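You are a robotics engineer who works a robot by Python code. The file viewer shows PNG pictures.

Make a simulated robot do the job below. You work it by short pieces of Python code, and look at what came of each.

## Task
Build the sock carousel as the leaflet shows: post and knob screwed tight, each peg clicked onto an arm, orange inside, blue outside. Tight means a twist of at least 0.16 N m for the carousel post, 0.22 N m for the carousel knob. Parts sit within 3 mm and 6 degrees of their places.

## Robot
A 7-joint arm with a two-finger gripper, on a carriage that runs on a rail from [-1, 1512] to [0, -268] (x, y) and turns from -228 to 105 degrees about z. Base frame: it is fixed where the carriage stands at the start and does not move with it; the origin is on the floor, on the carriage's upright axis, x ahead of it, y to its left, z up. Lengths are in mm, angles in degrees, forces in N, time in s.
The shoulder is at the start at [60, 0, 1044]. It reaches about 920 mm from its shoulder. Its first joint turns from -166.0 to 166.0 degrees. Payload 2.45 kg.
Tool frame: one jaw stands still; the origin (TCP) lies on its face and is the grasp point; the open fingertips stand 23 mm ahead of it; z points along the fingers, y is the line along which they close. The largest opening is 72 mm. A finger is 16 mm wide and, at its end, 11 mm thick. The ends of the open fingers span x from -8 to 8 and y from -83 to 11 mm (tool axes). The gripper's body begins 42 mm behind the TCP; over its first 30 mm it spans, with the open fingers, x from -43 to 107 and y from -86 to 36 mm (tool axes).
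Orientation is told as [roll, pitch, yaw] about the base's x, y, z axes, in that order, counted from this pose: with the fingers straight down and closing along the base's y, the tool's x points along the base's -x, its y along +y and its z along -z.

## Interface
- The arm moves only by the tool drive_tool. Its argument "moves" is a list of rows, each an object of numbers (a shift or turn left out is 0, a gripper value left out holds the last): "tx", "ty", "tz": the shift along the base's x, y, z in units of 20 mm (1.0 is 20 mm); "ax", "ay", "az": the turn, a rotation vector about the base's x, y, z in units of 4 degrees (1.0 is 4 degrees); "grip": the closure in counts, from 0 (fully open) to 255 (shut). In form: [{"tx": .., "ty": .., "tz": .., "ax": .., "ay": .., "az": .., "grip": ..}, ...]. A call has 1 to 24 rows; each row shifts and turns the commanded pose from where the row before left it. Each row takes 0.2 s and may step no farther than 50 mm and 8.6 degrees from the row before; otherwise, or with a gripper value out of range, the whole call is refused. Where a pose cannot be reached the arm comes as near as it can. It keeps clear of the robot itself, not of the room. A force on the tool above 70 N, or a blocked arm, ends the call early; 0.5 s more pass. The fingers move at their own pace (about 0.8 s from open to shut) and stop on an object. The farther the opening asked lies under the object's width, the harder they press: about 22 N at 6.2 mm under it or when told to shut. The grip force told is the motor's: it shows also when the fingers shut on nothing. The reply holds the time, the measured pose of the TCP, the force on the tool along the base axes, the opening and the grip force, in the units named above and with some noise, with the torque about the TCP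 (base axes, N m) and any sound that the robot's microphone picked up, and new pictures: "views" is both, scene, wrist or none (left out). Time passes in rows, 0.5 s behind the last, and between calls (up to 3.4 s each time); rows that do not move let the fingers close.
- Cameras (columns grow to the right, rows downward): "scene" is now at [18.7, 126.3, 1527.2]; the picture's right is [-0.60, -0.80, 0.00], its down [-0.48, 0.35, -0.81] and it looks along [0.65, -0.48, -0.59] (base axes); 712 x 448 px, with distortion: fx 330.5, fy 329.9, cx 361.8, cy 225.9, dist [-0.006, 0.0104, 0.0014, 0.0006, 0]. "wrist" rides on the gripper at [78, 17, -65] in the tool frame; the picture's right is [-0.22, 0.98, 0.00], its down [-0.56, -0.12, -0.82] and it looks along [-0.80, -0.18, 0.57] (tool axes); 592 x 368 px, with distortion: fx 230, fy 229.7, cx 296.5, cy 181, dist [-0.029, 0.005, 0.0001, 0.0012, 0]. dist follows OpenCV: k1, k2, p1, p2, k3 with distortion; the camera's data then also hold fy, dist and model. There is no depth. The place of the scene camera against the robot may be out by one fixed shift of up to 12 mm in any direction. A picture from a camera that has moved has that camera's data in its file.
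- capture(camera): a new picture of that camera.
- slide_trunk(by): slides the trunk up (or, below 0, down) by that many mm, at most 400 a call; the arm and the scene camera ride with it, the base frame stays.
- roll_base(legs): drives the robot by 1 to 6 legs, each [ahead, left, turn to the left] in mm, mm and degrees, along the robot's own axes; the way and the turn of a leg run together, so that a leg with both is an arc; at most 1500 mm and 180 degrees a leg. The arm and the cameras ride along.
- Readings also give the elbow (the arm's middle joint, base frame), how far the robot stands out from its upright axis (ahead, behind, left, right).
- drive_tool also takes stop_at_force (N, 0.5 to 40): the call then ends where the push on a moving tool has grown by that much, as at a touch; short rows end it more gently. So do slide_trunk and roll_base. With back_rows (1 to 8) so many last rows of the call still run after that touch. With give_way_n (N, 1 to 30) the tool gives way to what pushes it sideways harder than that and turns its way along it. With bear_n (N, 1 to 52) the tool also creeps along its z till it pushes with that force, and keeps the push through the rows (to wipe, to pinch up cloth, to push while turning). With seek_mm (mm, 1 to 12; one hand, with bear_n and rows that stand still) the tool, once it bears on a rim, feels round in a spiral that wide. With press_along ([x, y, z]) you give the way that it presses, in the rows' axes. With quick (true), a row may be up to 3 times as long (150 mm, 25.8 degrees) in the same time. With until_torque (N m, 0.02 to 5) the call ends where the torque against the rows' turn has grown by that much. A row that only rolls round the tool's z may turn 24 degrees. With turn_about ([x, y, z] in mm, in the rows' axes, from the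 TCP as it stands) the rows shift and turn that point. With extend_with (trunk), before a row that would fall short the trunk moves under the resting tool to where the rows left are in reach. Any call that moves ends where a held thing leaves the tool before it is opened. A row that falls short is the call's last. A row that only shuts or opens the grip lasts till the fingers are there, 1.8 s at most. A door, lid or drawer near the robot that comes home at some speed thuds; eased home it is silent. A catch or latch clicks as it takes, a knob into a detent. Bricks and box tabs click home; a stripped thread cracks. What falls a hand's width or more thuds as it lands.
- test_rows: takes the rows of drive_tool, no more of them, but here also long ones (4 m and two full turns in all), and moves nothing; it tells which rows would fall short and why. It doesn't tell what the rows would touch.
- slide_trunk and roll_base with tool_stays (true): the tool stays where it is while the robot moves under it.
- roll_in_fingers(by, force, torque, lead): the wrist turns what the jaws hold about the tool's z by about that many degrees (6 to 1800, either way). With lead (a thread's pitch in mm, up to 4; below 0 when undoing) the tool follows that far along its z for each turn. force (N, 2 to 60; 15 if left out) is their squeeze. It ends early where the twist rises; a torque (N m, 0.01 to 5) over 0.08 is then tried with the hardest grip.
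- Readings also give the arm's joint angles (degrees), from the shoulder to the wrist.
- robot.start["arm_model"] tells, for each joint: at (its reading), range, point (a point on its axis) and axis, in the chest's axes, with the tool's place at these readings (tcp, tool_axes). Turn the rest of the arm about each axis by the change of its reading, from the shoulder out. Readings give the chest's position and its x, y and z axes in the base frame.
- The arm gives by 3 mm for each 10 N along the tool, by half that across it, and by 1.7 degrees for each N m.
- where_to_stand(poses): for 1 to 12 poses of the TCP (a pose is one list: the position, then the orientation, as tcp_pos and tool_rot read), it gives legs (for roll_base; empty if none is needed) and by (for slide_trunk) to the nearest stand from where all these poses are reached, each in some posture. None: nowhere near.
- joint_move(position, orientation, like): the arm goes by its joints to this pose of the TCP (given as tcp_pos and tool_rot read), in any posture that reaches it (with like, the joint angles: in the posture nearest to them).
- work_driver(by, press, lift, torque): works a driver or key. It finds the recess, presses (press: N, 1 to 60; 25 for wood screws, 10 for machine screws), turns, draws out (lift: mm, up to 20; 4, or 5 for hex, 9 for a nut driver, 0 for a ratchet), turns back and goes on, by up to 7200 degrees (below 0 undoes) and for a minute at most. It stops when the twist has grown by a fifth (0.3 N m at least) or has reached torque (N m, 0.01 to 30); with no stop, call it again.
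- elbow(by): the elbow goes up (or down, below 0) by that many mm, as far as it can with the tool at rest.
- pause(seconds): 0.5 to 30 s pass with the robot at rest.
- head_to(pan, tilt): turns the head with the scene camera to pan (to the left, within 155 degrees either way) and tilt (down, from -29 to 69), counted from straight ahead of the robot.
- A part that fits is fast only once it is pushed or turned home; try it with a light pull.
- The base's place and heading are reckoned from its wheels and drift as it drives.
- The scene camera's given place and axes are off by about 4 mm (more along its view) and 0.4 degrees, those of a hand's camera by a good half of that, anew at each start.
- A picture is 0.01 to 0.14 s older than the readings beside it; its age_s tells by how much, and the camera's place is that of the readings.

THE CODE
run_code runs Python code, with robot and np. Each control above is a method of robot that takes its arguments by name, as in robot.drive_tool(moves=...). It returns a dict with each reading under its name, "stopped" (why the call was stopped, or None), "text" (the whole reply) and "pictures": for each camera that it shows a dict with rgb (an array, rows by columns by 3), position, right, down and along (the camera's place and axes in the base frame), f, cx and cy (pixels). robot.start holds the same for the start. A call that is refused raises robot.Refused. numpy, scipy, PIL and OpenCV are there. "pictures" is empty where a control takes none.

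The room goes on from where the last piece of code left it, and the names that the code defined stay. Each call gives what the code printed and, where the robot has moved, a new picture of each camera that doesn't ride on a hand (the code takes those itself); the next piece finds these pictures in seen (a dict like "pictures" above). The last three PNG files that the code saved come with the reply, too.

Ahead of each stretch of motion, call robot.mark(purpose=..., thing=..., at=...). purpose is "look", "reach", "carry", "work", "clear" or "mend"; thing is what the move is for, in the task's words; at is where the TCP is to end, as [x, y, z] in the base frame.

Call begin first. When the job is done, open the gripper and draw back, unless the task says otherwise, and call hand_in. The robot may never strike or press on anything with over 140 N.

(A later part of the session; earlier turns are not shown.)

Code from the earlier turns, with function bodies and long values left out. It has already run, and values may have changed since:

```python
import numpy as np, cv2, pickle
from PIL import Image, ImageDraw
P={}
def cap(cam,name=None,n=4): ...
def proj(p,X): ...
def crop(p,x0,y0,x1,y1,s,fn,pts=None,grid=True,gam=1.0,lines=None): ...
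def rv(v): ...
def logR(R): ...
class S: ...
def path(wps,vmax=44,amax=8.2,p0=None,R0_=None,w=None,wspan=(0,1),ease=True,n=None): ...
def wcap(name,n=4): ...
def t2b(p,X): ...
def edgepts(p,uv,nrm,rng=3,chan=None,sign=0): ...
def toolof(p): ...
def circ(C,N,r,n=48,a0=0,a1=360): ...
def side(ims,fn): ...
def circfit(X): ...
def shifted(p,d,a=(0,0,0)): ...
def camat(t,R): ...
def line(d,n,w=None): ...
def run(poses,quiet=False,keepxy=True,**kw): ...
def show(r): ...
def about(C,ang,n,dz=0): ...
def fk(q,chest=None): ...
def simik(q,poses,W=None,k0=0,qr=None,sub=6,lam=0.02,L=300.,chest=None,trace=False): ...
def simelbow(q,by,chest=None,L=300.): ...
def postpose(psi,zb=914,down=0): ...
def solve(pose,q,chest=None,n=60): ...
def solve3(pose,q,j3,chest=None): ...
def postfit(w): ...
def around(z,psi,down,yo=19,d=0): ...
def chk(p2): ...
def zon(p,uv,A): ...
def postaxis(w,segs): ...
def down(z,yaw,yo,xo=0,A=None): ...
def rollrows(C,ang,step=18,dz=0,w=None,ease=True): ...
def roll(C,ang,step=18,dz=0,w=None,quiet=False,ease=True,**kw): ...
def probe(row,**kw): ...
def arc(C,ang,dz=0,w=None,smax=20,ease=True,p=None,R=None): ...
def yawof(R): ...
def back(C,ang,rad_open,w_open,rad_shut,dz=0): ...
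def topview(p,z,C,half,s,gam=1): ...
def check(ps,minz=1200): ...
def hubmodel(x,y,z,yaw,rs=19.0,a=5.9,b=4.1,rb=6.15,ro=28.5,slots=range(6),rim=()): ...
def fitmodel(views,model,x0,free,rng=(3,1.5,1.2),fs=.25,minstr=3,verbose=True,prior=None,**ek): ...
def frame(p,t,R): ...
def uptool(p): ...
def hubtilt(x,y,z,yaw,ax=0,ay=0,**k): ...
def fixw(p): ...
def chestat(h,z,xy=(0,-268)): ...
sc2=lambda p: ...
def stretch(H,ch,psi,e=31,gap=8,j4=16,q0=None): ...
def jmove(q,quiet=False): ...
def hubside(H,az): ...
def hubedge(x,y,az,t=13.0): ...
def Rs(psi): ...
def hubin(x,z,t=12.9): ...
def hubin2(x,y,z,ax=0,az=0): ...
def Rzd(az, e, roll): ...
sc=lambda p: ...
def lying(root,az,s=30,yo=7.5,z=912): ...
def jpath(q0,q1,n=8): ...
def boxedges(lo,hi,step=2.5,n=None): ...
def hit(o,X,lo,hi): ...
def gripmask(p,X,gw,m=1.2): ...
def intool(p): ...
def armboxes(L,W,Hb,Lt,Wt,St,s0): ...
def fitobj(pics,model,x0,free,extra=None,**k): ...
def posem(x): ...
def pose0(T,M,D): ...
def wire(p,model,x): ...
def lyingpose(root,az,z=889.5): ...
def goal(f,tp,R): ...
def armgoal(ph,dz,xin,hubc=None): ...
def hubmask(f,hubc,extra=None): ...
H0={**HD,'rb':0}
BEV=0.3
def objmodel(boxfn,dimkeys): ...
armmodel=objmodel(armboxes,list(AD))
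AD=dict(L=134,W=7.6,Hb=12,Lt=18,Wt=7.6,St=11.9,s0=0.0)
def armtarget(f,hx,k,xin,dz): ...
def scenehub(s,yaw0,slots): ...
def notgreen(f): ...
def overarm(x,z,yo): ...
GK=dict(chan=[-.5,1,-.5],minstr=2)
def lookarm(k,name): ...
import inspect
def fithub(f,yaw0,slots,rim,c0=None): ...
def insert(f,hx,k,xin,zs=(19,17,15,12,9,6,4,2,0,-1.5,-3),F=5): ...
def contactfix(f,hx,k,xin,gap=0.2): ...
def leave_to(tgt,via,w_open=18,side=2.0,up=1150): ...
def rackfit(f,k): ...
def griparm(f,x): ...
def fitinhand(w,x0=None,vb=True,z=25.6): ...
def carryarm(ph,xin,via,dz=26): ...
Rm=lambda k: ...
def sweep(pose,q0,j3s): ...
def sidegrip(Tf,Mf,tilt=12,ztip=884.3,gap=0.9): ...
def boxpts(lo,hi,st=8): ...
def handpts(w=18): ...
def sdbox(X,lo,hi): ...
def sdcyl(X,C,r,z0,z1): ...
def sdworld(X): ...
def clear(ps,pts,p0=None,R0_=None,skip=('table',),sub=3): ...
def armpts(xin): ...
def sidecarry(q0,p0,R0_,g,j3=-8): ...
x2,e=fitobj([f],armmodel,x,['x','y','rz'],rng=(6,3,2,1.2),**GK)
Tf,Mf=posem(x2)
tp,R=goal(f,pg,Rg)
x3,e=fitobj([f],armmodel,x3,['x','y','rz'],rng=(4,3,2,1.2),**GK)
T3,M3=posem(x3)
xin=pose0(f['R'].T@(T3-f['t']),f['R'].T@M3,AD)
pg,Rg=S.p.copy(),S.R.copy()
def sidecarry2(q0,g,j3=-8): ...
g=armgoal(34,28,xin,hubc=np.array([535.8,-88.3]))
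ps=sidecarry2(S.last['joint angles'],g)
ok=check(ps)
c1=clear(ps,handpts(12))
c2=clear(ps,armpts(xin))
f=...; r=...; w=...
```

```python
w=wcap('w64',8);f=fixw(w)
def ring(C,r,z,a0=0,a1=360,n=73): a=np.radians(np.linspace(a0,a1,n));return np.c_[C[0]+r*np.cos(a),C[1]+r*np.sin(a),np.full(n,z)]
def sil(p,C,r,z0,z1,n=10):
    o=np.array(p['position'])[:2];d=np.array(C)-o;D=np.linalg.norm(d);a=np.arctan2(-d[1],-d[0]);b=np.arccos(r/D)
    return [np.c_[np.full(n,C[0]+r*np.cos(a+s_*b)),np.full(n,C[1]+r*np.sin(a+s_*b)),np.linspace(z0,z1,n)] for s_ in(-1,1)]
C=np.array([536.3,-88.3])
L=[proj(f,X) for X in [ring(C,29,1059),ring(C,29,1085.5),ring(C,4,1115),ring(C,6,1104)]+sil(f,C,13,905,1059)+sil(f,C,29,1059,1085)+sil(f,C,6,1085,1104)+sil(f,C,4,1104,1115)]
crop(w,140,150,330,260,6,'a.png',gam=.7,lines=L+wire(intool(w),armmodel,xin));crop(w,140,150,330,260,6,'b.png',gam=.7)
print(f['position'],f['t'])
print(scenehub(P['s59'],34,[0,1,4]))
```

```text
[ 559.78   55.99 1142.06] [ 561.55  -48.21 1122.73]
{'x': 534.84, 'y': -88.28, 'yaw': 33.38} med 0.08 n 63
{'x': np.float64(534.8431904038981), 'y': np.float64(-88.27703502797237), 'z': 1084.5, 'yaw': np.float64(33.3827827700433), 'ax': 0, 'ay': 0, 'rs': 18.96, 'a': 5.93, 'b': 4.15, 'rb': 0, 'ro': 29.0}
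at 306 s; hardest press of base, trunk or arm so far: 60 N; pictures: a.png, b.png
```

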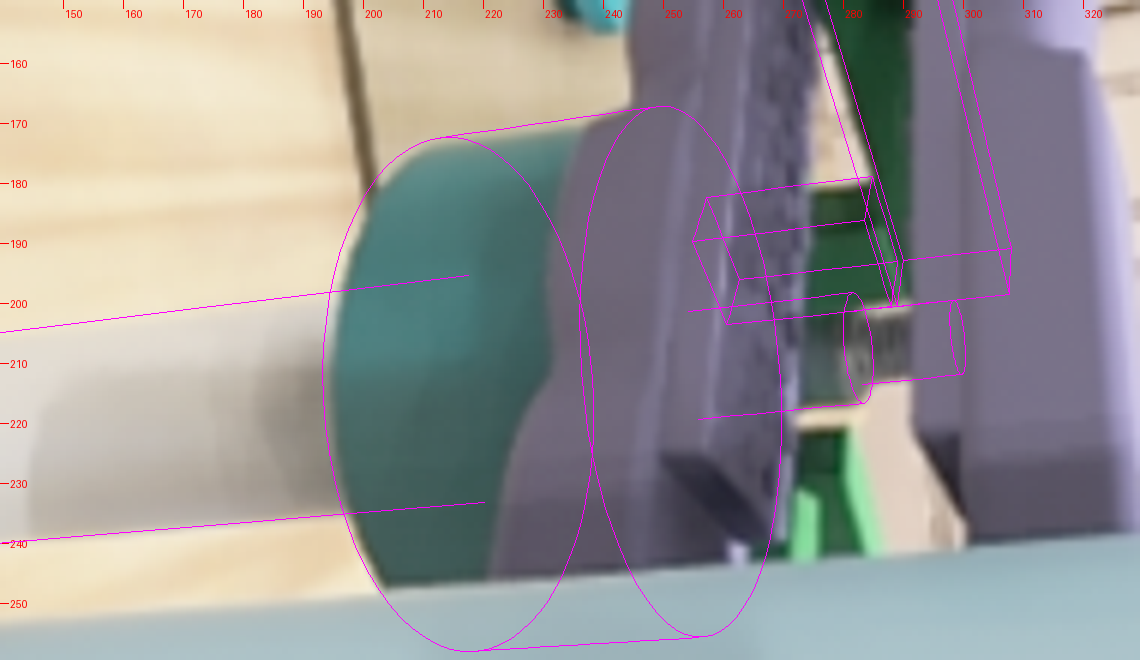

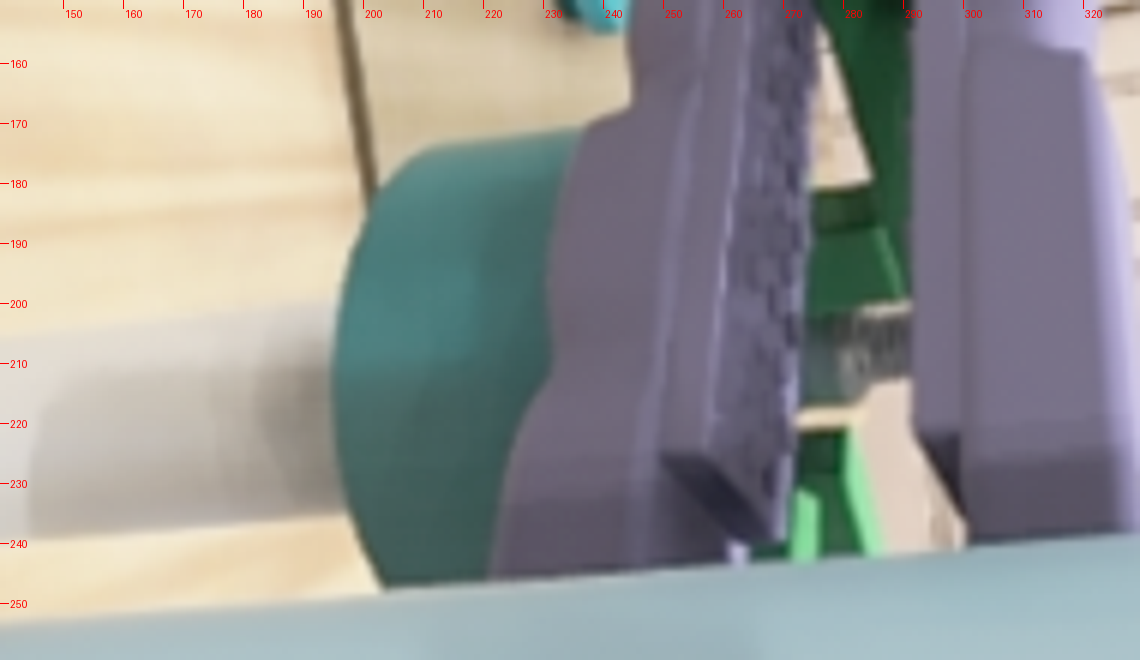

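```python
def tang(X): T=np.gradient(X,axis=0);return T/np.linalg.norm(T,axis=1)[:,None]
def standmodel(x,y,z=0,rh=29,zb=1059,rp=13,rd=95,zd=890,rc=16,zc=905,p=None,parts=None,dx=0,dy=0):
    C=np.array([x,y]);o=np.array(p['position'])[:2]-C;a=np.degrees(np.arctan2(o[1],o[0]));Xs=[]
    for k in parts:
        if k[0]=='post': Xs+=sil(p,C+[dx,dy]*np.array(.5),rp,k[1]+z,k[2]+z,25)
        if k[0]=='hubside': Xs+=[sil(p,C,rh,k[2]+z,k[3]+z,10)[i] for i in k[1]]
        if k[0]=='hubarc': Xs+=[ring(C,rh,zb+z,a+k[1],a+k[2],30)]
        if k[0]=='disc': Xs+=[ring(C+[dx,dy],rd,zd+z,a+k[1],a+k[2],40)]
        if k[0]=='spin': Xs+=[sil(p,C,6,k[2]+z,k[3]+z,6)[i] for i in k[1]]
    return np.vstack(Xs),np.vstack([tang(X) for X in Xs])
f58=fixw(P['w58']);h58,_=fithub(f58,34,[0,1,4,5],np.arange(-180,180,6))
pa58=[('post',925,1015),('hubside',(0,),1062,1083),('hubarc',-75,40),('disc',-110,-20),('disc',-175,-120)]
x0=dict(x=h58['x'],y=h58['y'],z=0,rh=29,zb=1059,rp=13,rd=95,zd=890,dx=0,dy=0)
crop(P['w58'],340,0,592,200,5,'a.png',pts=proj(f58,standmodel(**x0,p=f58,parts=pa58)[0]),gam=.8)
pa=[('post',915,1025),('hubside',(1,),1061,1076),('hubarc',-45,75),('disc',100,170),('spin',(0,),1099,1103)]
x0=dict(x=535.8,y=-88.3,z=0,rh=29,zb=1059,rp=13,rd=95,zd=890,dx=0,dy=0)
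crop(w,0,100,300,270,4,'b.png',pts=proj(f,standmodel(**x0,p=f,parts=pa)[0]),gam=.8)
```

```text
{'x': 535.11, 'y': -88.28, 'z': 1085.62, 'yaw': 33.94, 'ax': 0.48, 'ay': -0.67} med 0.06 n 56
at 306 s; hardest press of base, trunk or arm so far: 60 N; pictures: a.png, b.png
```

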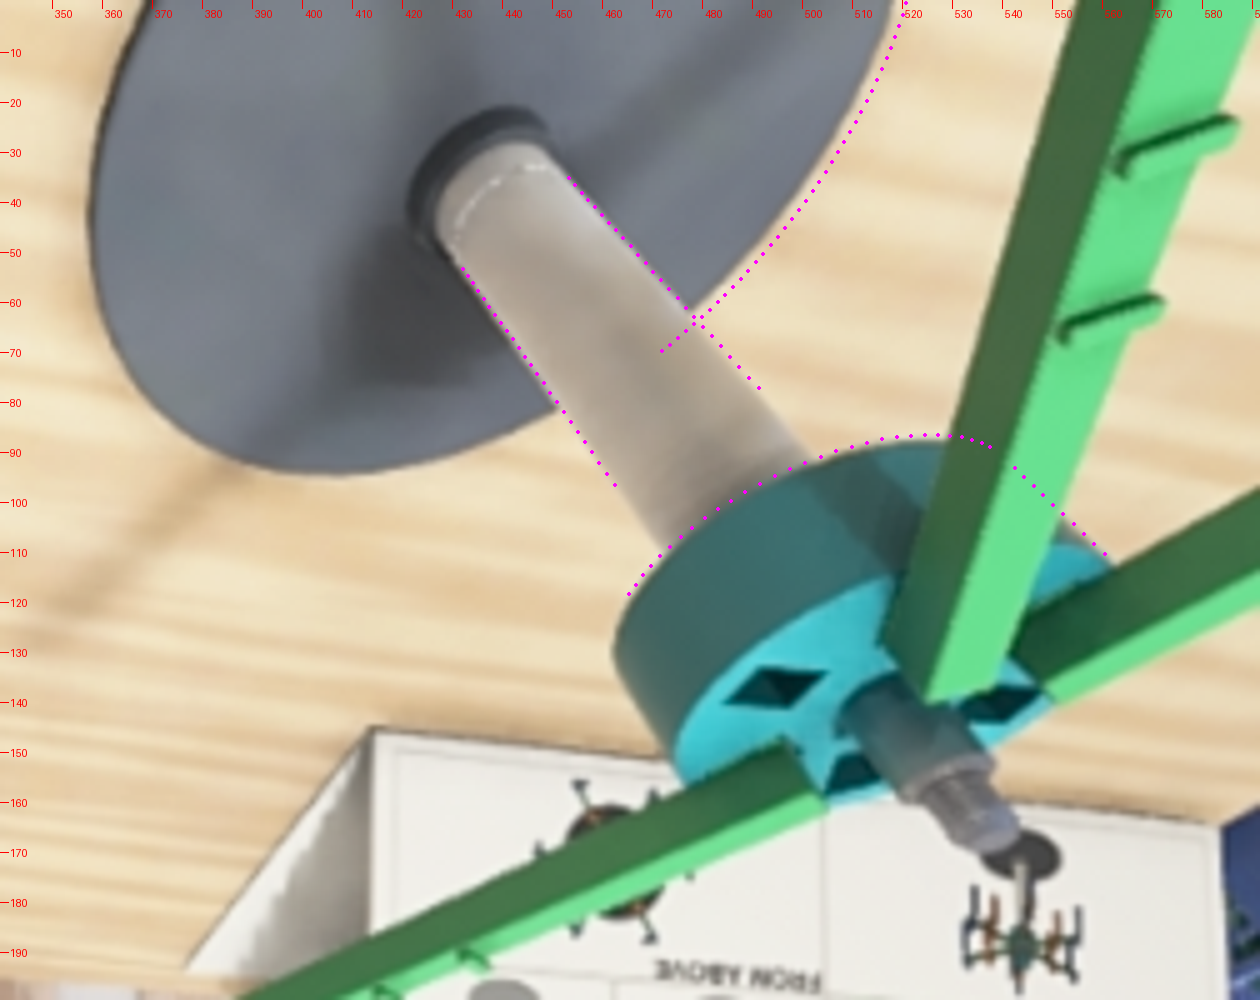

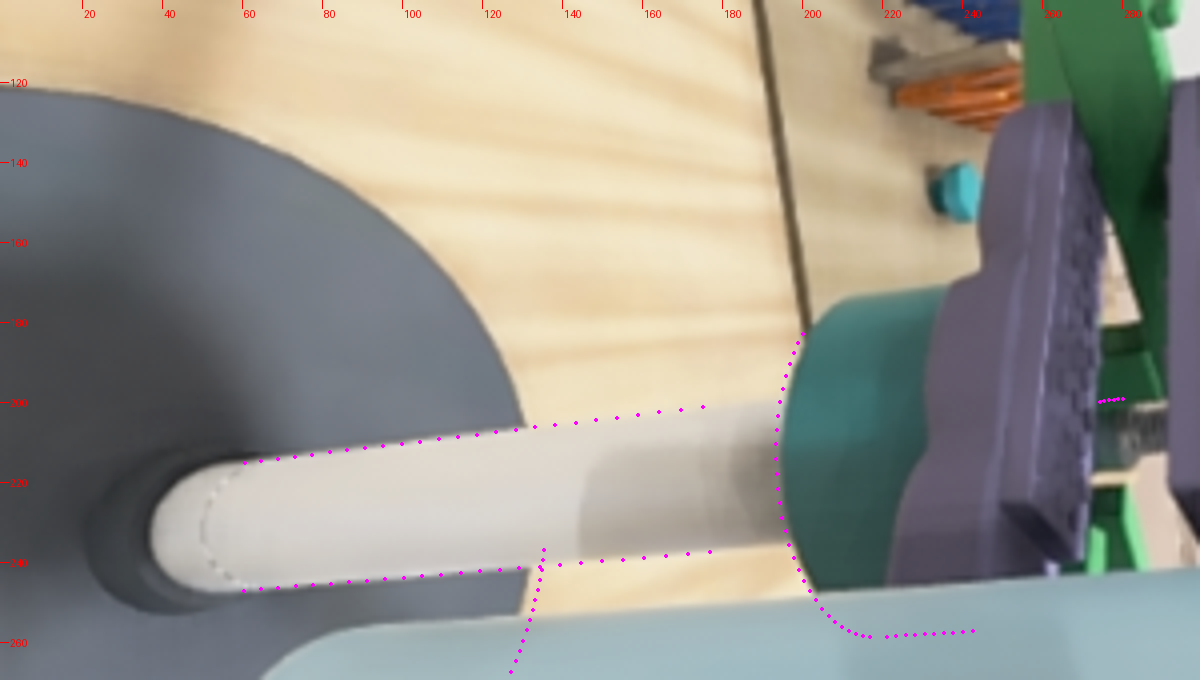

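```python
pa58=[('post',925,1015),('hubside',(0,),1062,1080),('hubarc',-65,75),('disc',-165,-95),('disc',60,165)]
x0=dict(x=h58['x'],y=h58['y'],z=0,rh=29,zb=1059,rp=13,rd=95,zd=888,dx=0,dy=0)
sh,e=fitmodel([(f58,dict(p=f58,parts=pa58),None)],standmodel,x0,['rh','zb','rp','rd','zd','dx','dy'],rng=(4,2,1.2),prior={'dx':(0,1),'dy':(0,1)})
crop(P['w58'],340,0,592,200,5,'a.png',pts=proj(f58,standmodel(**sh,p=f58,parts=pa58)[0]),gam=.8)
pa=[('post',915,1025),('hubside',(0,),1062,1076),('hubarc',-70,40),('disc',-168,-75),('spin',(1,),1099,1103)]
x0=dict(sh);x0.update(x=535.8,y=-88.3,dx=0,dy=0)
for fr,pr in ((['x','y'],None),(['x','y','z'],{'z':(0,1)}),(['x','y','z','dx','dy'],{'z':(0,1),'dx':(0,1),'dy':(0,1)})):
    s2,e=fitmodel([(f,dict(p=f,parts=pa),None)],standmodel,x0,fr,rng=(4,2,1.2),prior=pr)
crop(w,0,100,300,270,4,'b.png',pts=proj(f,standmodel(**s2,p=f,parts=pa)[0]),gam=.8)
```

```text
code148:4: RuntimeWarning: invalid value encountered in arccos
  o=np.array(p['position'])[:2];d=np.array(C)-o;D=np.linalg.norm(d);a=np.arctan2(-d[1],-d[0]);b=np.arccos(r/D)
{'rh': 28.73, 'zb': 1059.62, 'rp': 13.01, 'rd': 94.86, 'zd': 886.01, 'dx': 0.12, 'dy': -0.06} med 0.08 n 151
{'x': 535.79, 'y': -88.32} med 0.14 n 135
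{'x': 535.77, 'y': -88.6, 'z': -0.23} med 0.15 n 136
{'x': 535.65, 'y': -88.89, 'z': -0.47, 'dx': 0.29, 'dy': 0.23} med 0.12 n 138
at 306 s; hardest press of base, trunk or arm so far: 60 N; pictures: a.png, b.png
```

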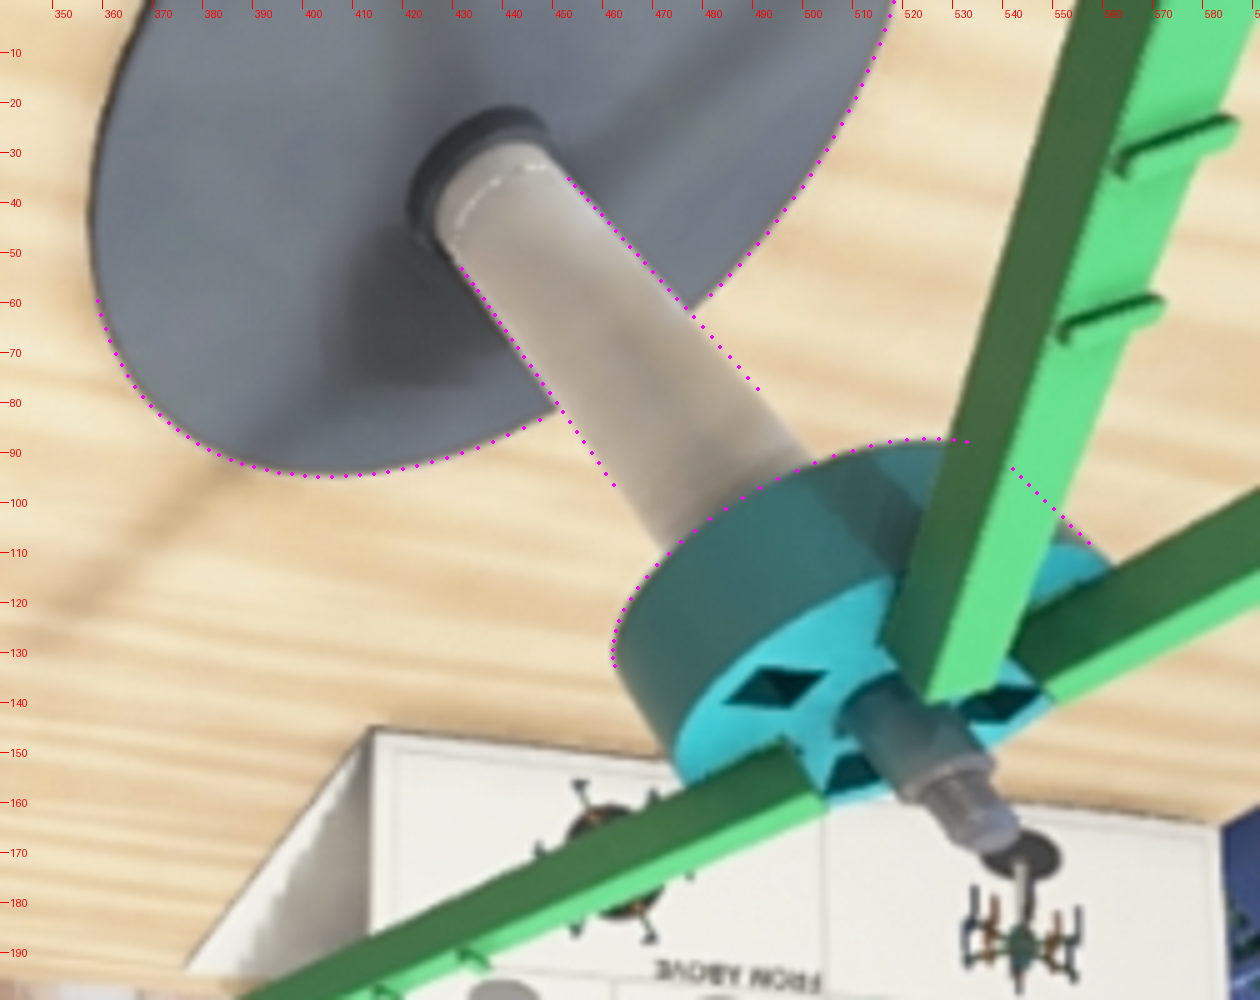

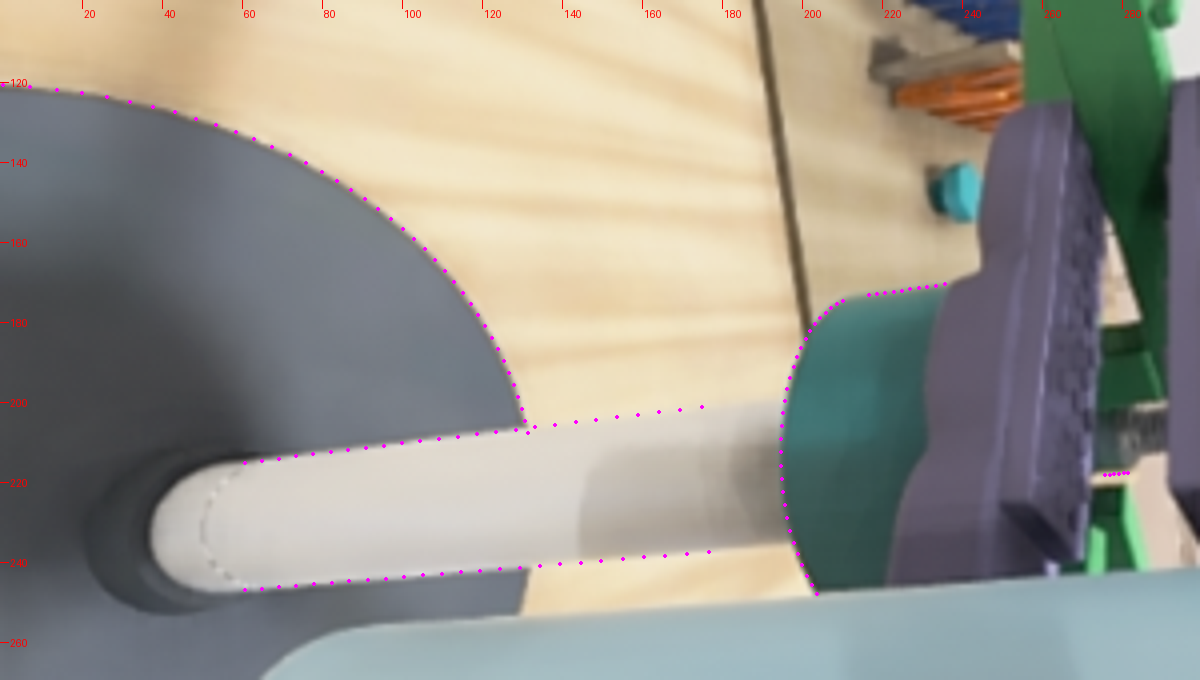

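```python
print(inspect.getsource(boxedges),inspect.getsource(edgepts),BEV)
def armboxes2(L,W,Hb,Lt,St,r1,r2,r3,r4,rt,rh,rw):
    B=[([0,-W/2,0],[L,W/2,Hb],(30,3,4)),([0,-W/2,-Lt],[St,W/2,0],(4,3,6))]
    for r_ in (r1,r2,r3,r4): B.append(([r_-rt/2,-rw/2,Hb-.6],[r_+rt/2,rw/2,Hb+rh],(1,5,1)))
    return B
AD2=dict(L=134,W=8.2,Hb=12.3,Lt=18,St=12,r1=58,r2=78,r3=111,r4=131,rt=2.4,rh=2.2,rw=8.6)
arm2=objmodel(armboxes2,list(AD2))
f56=fixw(P['w56']);xa=rackfit(f56,1);xa=dict(xa);[xa.pop(k,None) for k in AD];xa.update(AD2)
crop(P['w56'],300,0,430,210,6,'a.png',gam=.8,lines=wire(f56,arm2,xa))
xb=pose0(np.array([h58['x'],h58['y'],h58['z']])+rv([0,0,h58['yaw']+180])@[13,0,0],rv([0,0,h58['yaw']+180]),AD2)
crop(P['w58'],490,0,592,160,7,'b.png',gam=.8,lines=wire(f58,arm2,xb))
xi=pose0(*posem(xin),AD2);crop(P['w63'],240,30,320,210,6,'c.png',gam=.7,lines=wire(intool(P['w63']),arm2,xi))
```

```text
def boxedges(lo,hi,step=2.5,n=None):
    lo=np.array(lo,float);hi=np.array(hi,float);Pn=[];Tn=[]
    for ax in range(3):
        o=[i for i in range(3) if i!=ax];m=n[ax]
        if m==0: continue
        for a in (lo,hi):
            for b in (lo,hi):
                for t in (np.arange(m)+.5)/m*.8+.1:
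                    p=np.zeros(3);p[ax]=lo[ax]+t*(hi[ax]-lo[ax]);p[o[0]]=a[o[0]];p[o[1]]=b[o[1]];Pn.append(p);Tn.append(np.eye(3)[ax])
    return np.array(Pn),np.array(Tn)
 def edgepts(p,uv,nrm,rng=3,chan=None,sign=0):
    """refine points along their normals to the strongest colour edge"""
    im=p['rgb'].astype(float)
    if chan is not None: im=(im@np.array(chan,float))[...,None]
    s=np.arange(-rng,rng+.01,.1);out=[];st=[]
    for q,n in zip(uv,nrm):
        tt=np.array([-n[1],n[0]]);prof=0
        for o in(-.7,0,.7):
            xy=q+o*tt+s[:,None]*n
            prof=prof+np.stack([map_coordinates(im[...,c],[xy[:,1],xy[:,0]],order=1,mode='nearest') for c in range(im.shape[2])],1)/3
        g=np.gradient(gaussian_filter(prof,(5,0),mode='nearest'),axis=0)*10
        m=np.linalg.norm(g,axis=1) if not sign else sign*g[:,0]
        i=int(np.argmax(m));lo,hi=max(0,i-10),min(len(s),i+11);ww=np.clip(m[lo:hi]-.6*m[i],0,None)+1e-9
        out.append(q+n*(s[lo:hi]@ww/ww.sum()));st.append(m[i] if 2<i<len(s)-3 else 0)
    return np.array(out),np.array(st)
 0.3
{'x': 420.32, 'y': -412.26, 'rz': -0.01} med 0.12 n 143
at 306 s; hardest press of base, trunk or arm so far: 60 N; pictures: a.png, b.png, c.png
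```

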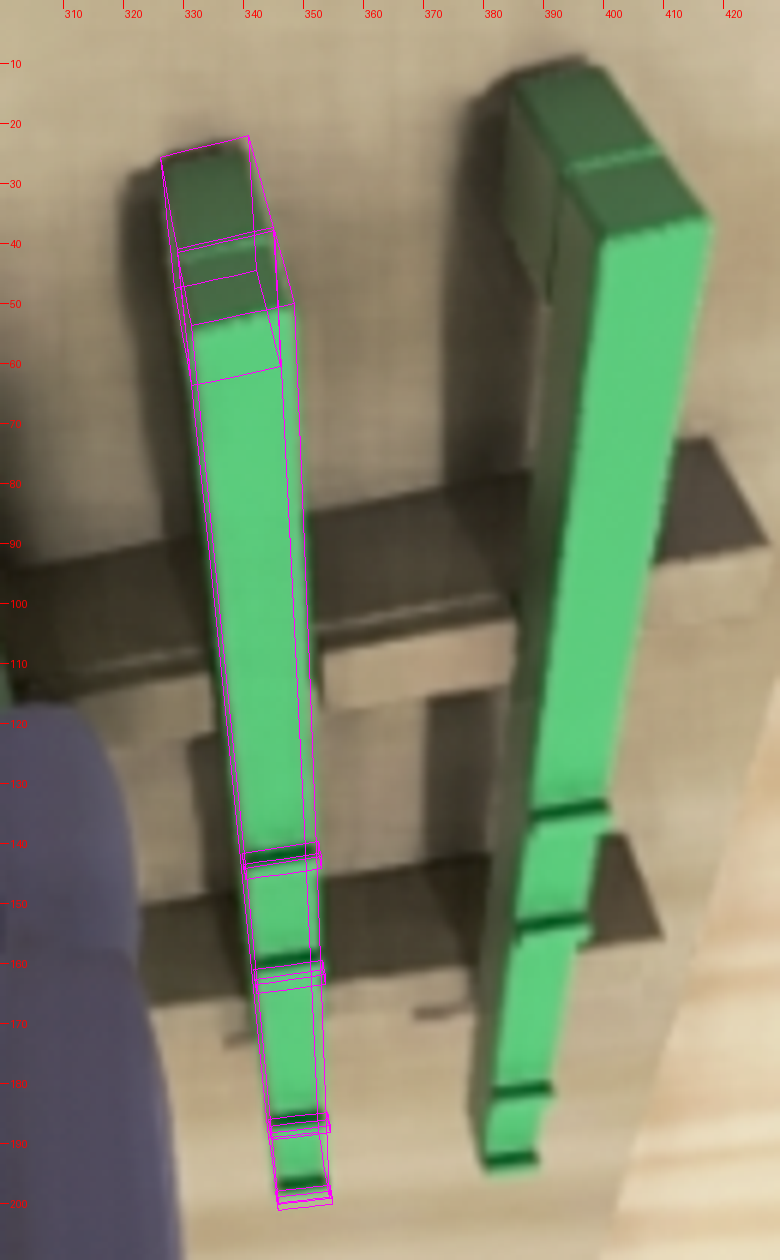

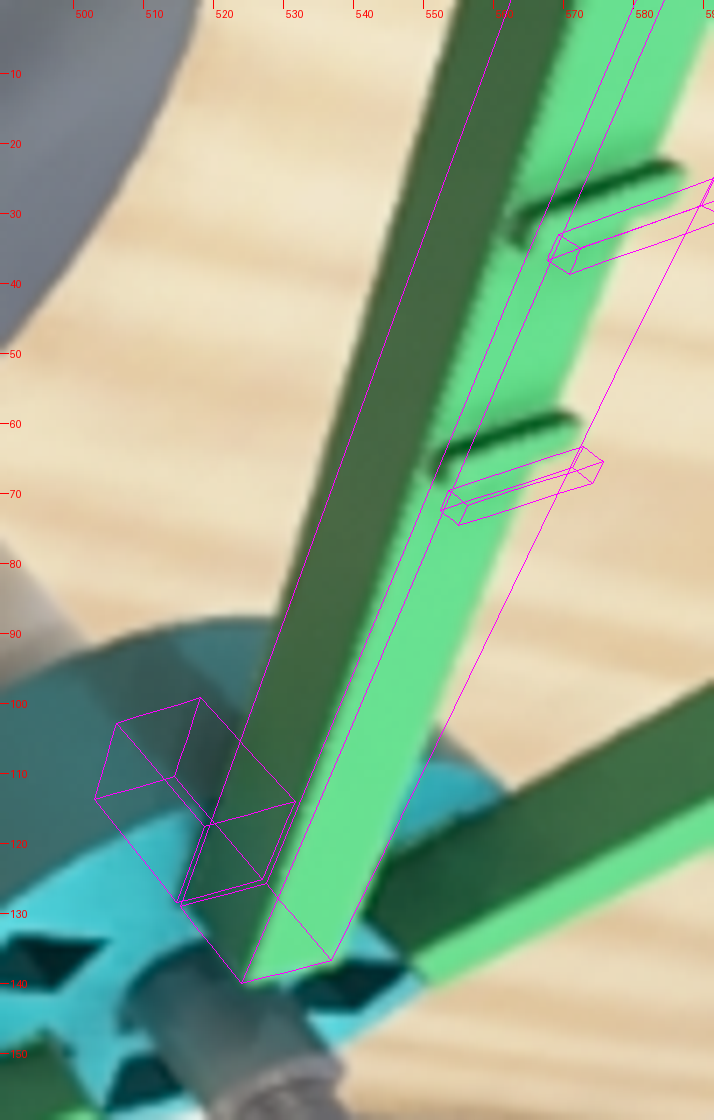

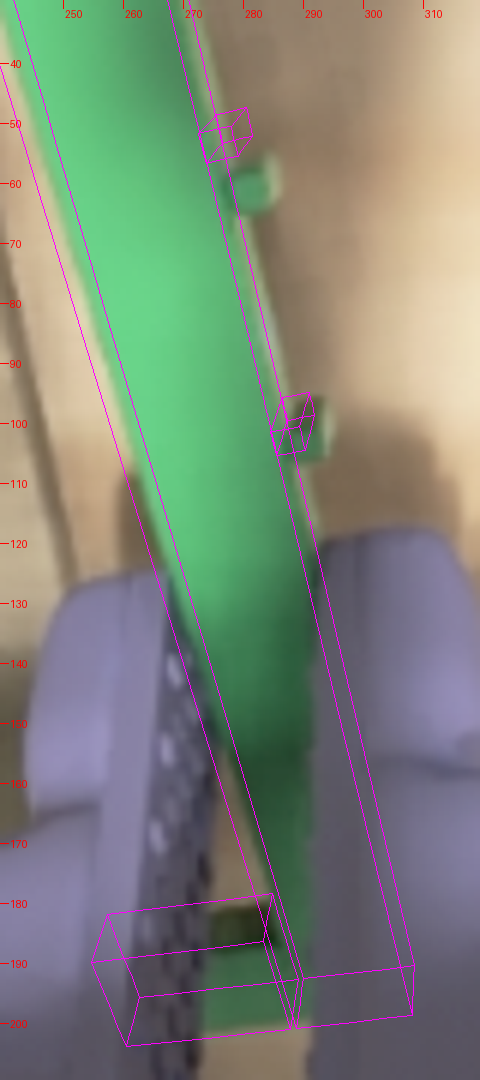

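```python
xa.update(r1=58,r2=76,r3=110.5,r4=128.5,L=131)
xa1,e=fitobj([f56],arm2,xa,['x','y','rz','W','r1','r2','r3','r4','L','Hb','Lt'],rng=(1.5,1.2,1),**GK)
xa0=dict(xa1);xa0.update(y=-382.5)
xa0,e=fitobj([f56],arm2,xa0,['x','y','rz'],rng=(3,1.5),**GK)
xa0,e=fitobj([f56],arm2,xa0,['x','y','rz','W','r1','r2','r3','r4','L','Hb','Lt'],rng=(1.5,1.2,1),**GK)
crop(P['w56'],300,0,430,210,6,'a.png',gam=.8,lines=wire(f56,arm2,xa1)+wire(f56,arm2,xa0))
xi=pose0(*posem(xin),{k:(xa1[k]+xa0[k])/2 for k in AD2})
for nm in ('w63','w64'):
    fi=intool(P[nm])
    xj,e=fitobj([fi],arm2,xi,['x','y','rz'],rng=(3,2,1.2),**GK)
    xj,e=fitobj([fi],arm2,xj,['x','y','z','rx','ry','rz'],rng=(1.5,1.2,1),prior={'rx':(0,.5),'ry':(0,.3)},**GK)
    crop(P[nm],240,30,320,210,6,nm+'.png',gam=.7,lines=wire(fi,arm2,xj))
side([Image.open('w63.png'),Image.open('w64.png')],'b.png')
```

```text
{'x': 420.25, 'y': -412.28, 'rz': -0.01, 'W': 7.93, 'r1': 57.53, 'r2': 75.05, 'r3': 109.06, 'r4': 129.53, 'L': 125.73, 'Hb': 12.51, 'Lt': 16.0} med 0.07 n 225
{'x': 420.28, 'y': -383.35, 'rz': 0.25} med 0.23 n 218
{'x': 420.62, 'y': -383.17, 'rz': 0.26, 'W': 7.98, 'r1': 57.77, 'r2': 75.2, 'r3': 109.43, 'r4': 129.54, 'L': 126.09, 'Hb': 11.97, 'Lt': 16.52} med 0.08 n 216
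{'x': -37.89, 'y': -10.39, 'rz': -0.31} med 0.15 n 101
{'x': -38.64, 'y': -10.85, 'z': 7.22, 'rx': 2.0, 'ry': 0.14, 'rz': 0.41} med 0.09 n 92
{'x': -37.04, 'y': -9.94, 'rz': -0.72} med 0.31 n 91
{'x': -37.72, 'y': -10.21, 'z': 6.97, 'rx': 0.99, 'ry': -1.08, 'rz': -0.56} med 0.13 n 90
at 306 s; hardest press of base, trunk or arm so far: 60 N; pictures: w63.png, w64.png, b.png
```

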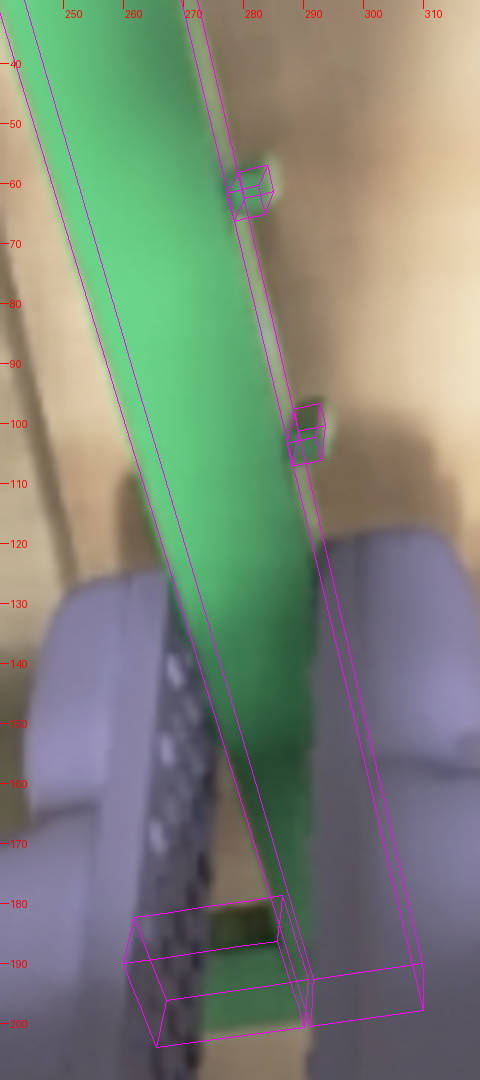

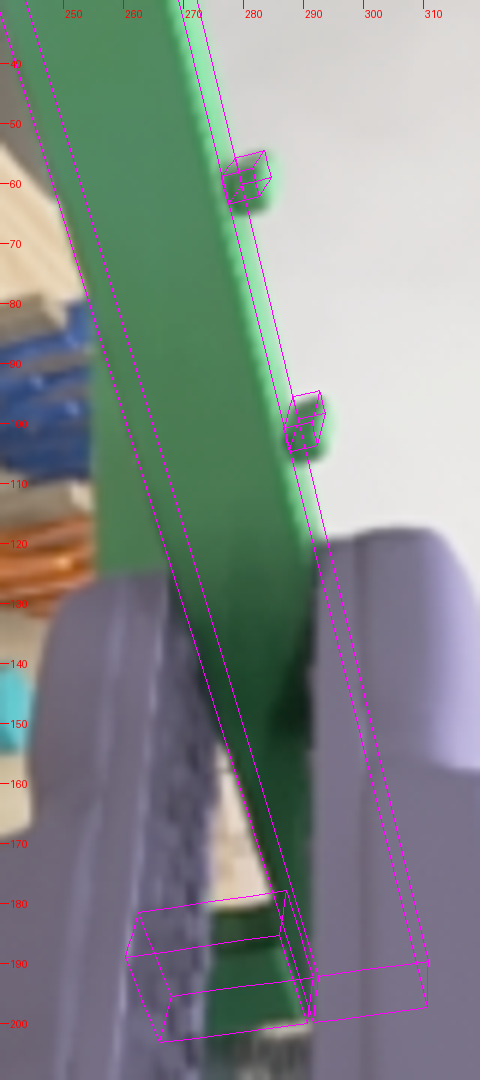

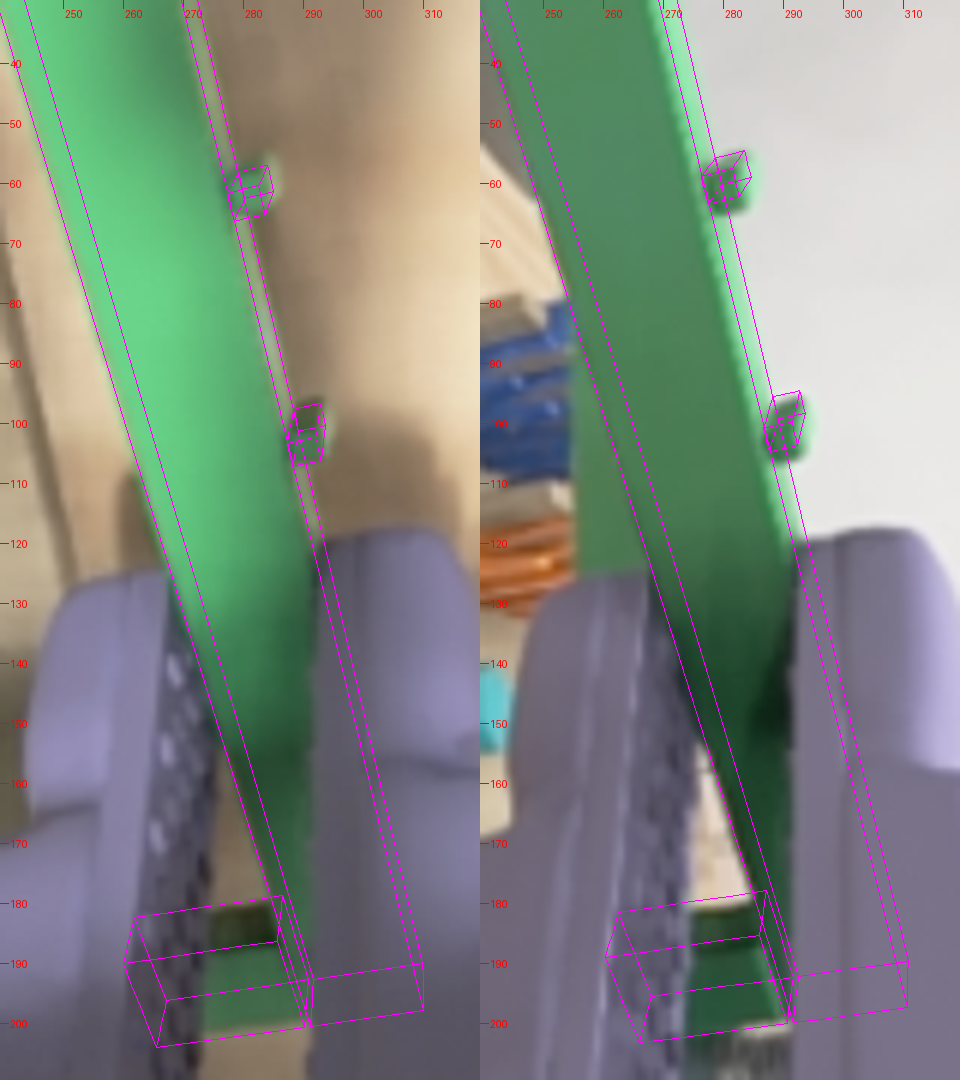

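```python
xin=pose0([-38.3,-11.3,7.1],posem(xin)[1],AD)
hx=dict(x=535.7+.15,y=-88.55+.1,z=1085.4,yaw=33.7,ax=0,ay=0,**H0)
print(armtarget(f,hx,0,xin,18)[0]-S.p,logR(armtarget(f,hx,0,xin,18)[1]@S.R.T))
r,dz=insert(f,hx,0,xin,zs=(23,20,18,16,14,11,8,5,3,1,-1,-2.5),F=3.5)
w=wcap('w65');crop(w,180,130,330,260,7,'a.png',gam=.7)
```

```text
[ 3.52  1.28 -7.95] [-0.01  0.09 -0.16]
clock 307.4 | tcp_po [566.5, -46.7, 1115.3] | tool_r [89.8, 0.2, -128.6] | force [0.9, -0.1, 0.0] | torque [-0.01, -0.01, 0.06] | grip_w 10.9 | grip_f 22.2 | joint  [-67.9, 44.3, 7.0, 103.0, -134.0, 109.5, -158.4]
   > joints allow a turn about the tool's z of: [350.0, -20.0]
   > hardest press of base, trunk or arm so far: 60 N
   > stops so far: 1
   > stopped in row 6: the force on the tool changed by as much as was asked; the commanded pose now lies on the row's line, as far along as the tool got
   err [-1.8   0.01  0.  ] [ 0.09 -0.18 -0.08]
dz at stop 16.972214087248176
at 307 s; hardest press of base, trunk or arm so far: 60 N; pictures: scene, a.png
```

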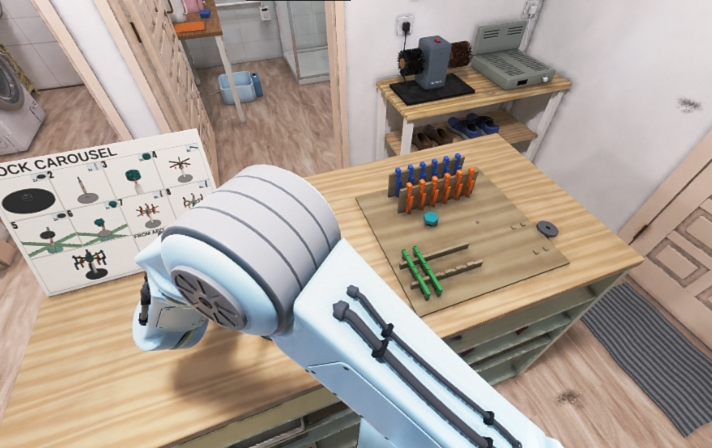

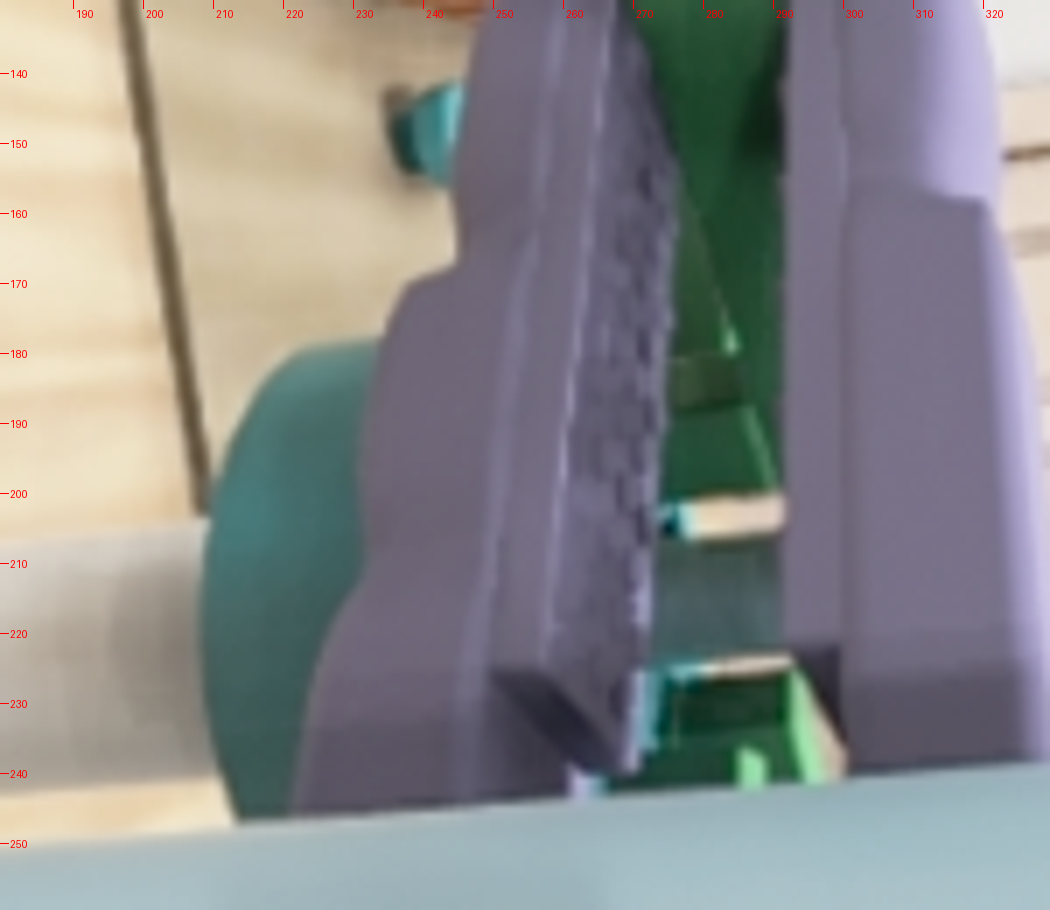

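```python
w=wcap('w65',8);f=fixw(w)
pa=[('post',915,1025),('hubside',(0,),1062,1068),('hubarc',-70,30),('disc',-168,-75),('spin',(0,1),1095,1102)]
x0=dict(sh);x0.update(x=535.8,y=-88.3,dx=0,dy=0)
for fr,pr in ((['x','y'],None),(['x','y','z'],{'z':(0,1)}),(['x','y','z','dx','dy'],{'z':(0,1),'dx':(0,1),'dy':(0,1)})):
    s2,e=fitmodel([(f,dict(p=f,parts=pa),None)],standmodel,x0,fr,rng=(3,2,1.2),prior=pr)
hx=dict(x=s2['x'],y=s2['y'],z=1085.6+s2['z'],yaw=33.7,ax=0,ay=0,**H0)
Ti,Mi_=posem(xin);T=f['t']+f['R']@Ti;M=f['R']@Mi_;Mh=rv([0,0,33.7]);H=np.array([hx['x'],hx['y'],hx['z']])
print('tenon centre in hub frame',((T+M@[5.7,0,-16.5]-H)@Mh).round(2),'view dir',((T-f['position'])@Mh/np.linalg.norm(T-f['position'])).round(2),logR(M@Mh.T))
xi=pose0(Ti,Mi_,{k:(xa1[k]+xa0[k])/2 for k in AD2})
crop(w,240,160,310,245,12,'a.png',gam=.6,lines=wire(intool(w),arm2,xi),pts=proj(f,np.vstack([hubtilt(**hx,slots=range(6),rim=np.arange(0,360,5))[0],standmodel(**s2,p=f,parts=pa)[0]])))
print(S.log[-1]['text'])
```

```text
{'x': 536.61, 'y': -88.42} med 0.13 n 141
{'x': 536.58, 'y': -88.71, 'z': -0.22} med 0.14 n 142
{'x': 536.47, 'y': -88.41, 'z': -0.12, 'dx': 0.23, 'dy': -0.25} med 0.1 n 144
tenon centre in hub frame [19.05 -1.71  1.68] view dir [-0.63 -0.74 -0.22] [ 0.16 -0.15  0.12]
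clock: 307.4
tcp_pos: [566.5, -46.7, 1115.3]
tool_rot: [89.8, 0.2, -128.6]
force: [0.9, -0.1, 0.0]
torque: [-0.01, -0.01, 0.06]
grip_width: 10.9
grip_force: 22.2
joint angles: [-67.9, 44.3, 7.0, 103.0, -134.0, 109.5, -158.4]
elbow: [291.8, -94.9, 1367.9]
joints allow a turn about the tool's z of: [350.0, -20.0]
trunk travel left (down, up): [-585.0, 5.0]
robot x, y, heading: [1.2, -263.3, -29.0]
stands out: [417.0, 1064.0, 1800.0, 245.0]
chest position: [-0.3, -265.6, 1101.8]
chest axes: [[0.8765, -0.4814, 0.0], [0.4814, 0.8765, 0.0], [0.0, 0.0, 1.0]]
head pan, tilt: [8.1, 48.0]
hardest press of base, trunk or arm so far: 60 N
stops so far: 1
stopped in row 6: the force on the tool changed by as much as was asked; the commanded pose now lies on the row's line, as far along as the tool got
at 307 s; hardest press of base, trunk or arm so far: 60 N; pictures: a.png
```

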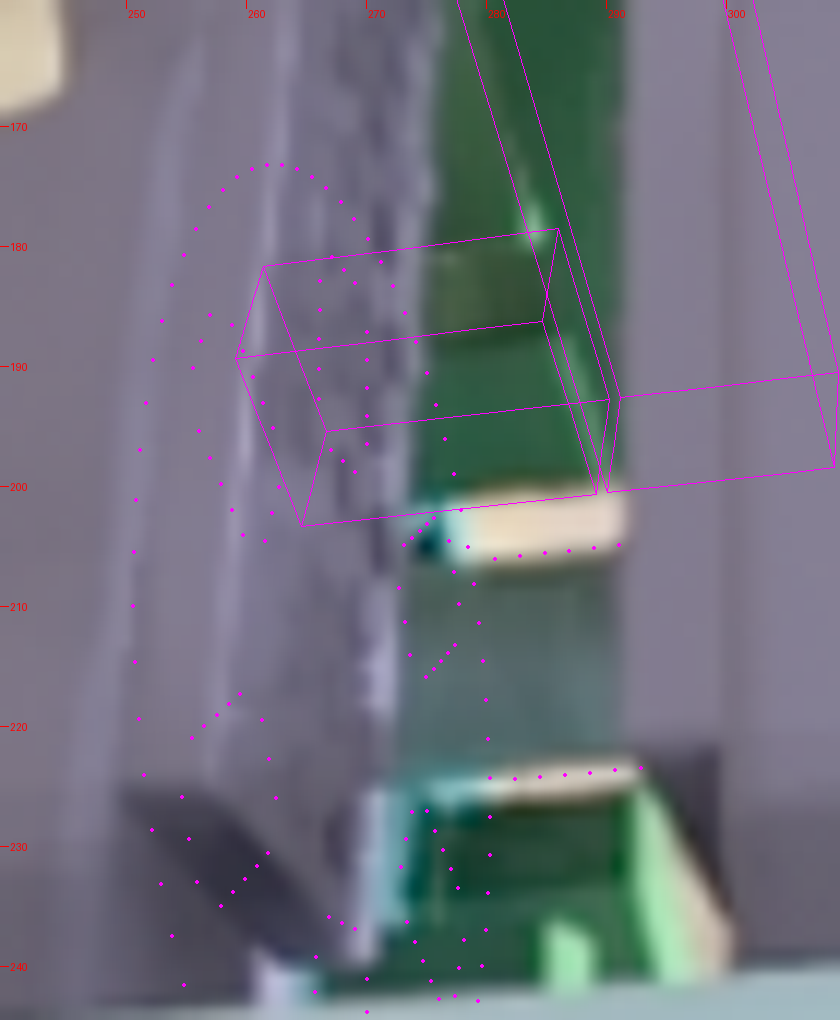

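```python
hx['x']+=.15;hx['y']+=.1
print(armtarget(f,hx,0,xin,18.8)[0]-S.p)
r,dz=insert(f,hx,0,xin,zs=(19,17.5,16,14,11,8,5,3,1,-1,-2.5),F=3.5)
w=wcap('w66',8);crop(w,180,130,330,260,7,'a.png',gam=.7)
```

```text
[-0.95  1.38  0.49]
clock 308.7 | tcp_po [565.7, -48.3, 1116.0] | tool_r [89.8, 0.2, -128.6] | force [0.3, 0.0, 0.4] | torque [-0.02, 0.0, 0.01] | grip_w 10.9 | grip_f 22.1 | joint  [-68.1, 44.2, 6.9, 103.2, -133.8, 109.6, -158.3]
   > joints allow a turn about the tool's z of: [350.0, -20.0]
   > hardest press of base, trunk or arm so far: 60 N
   > stops so far: 1
   > stopped in row 4: the force on the tool changed by as much as was asked; the commanded pose now lies on the row's line, as far along as the tool got
   err [-1.65 -2.97  0.  ] [ 0.25 -0.32  0.04]
dz at stop 19.005289658505944
at 309 s; hardest press of base, trunk or arm so far: 60 N; pictures: scene, a.png
```

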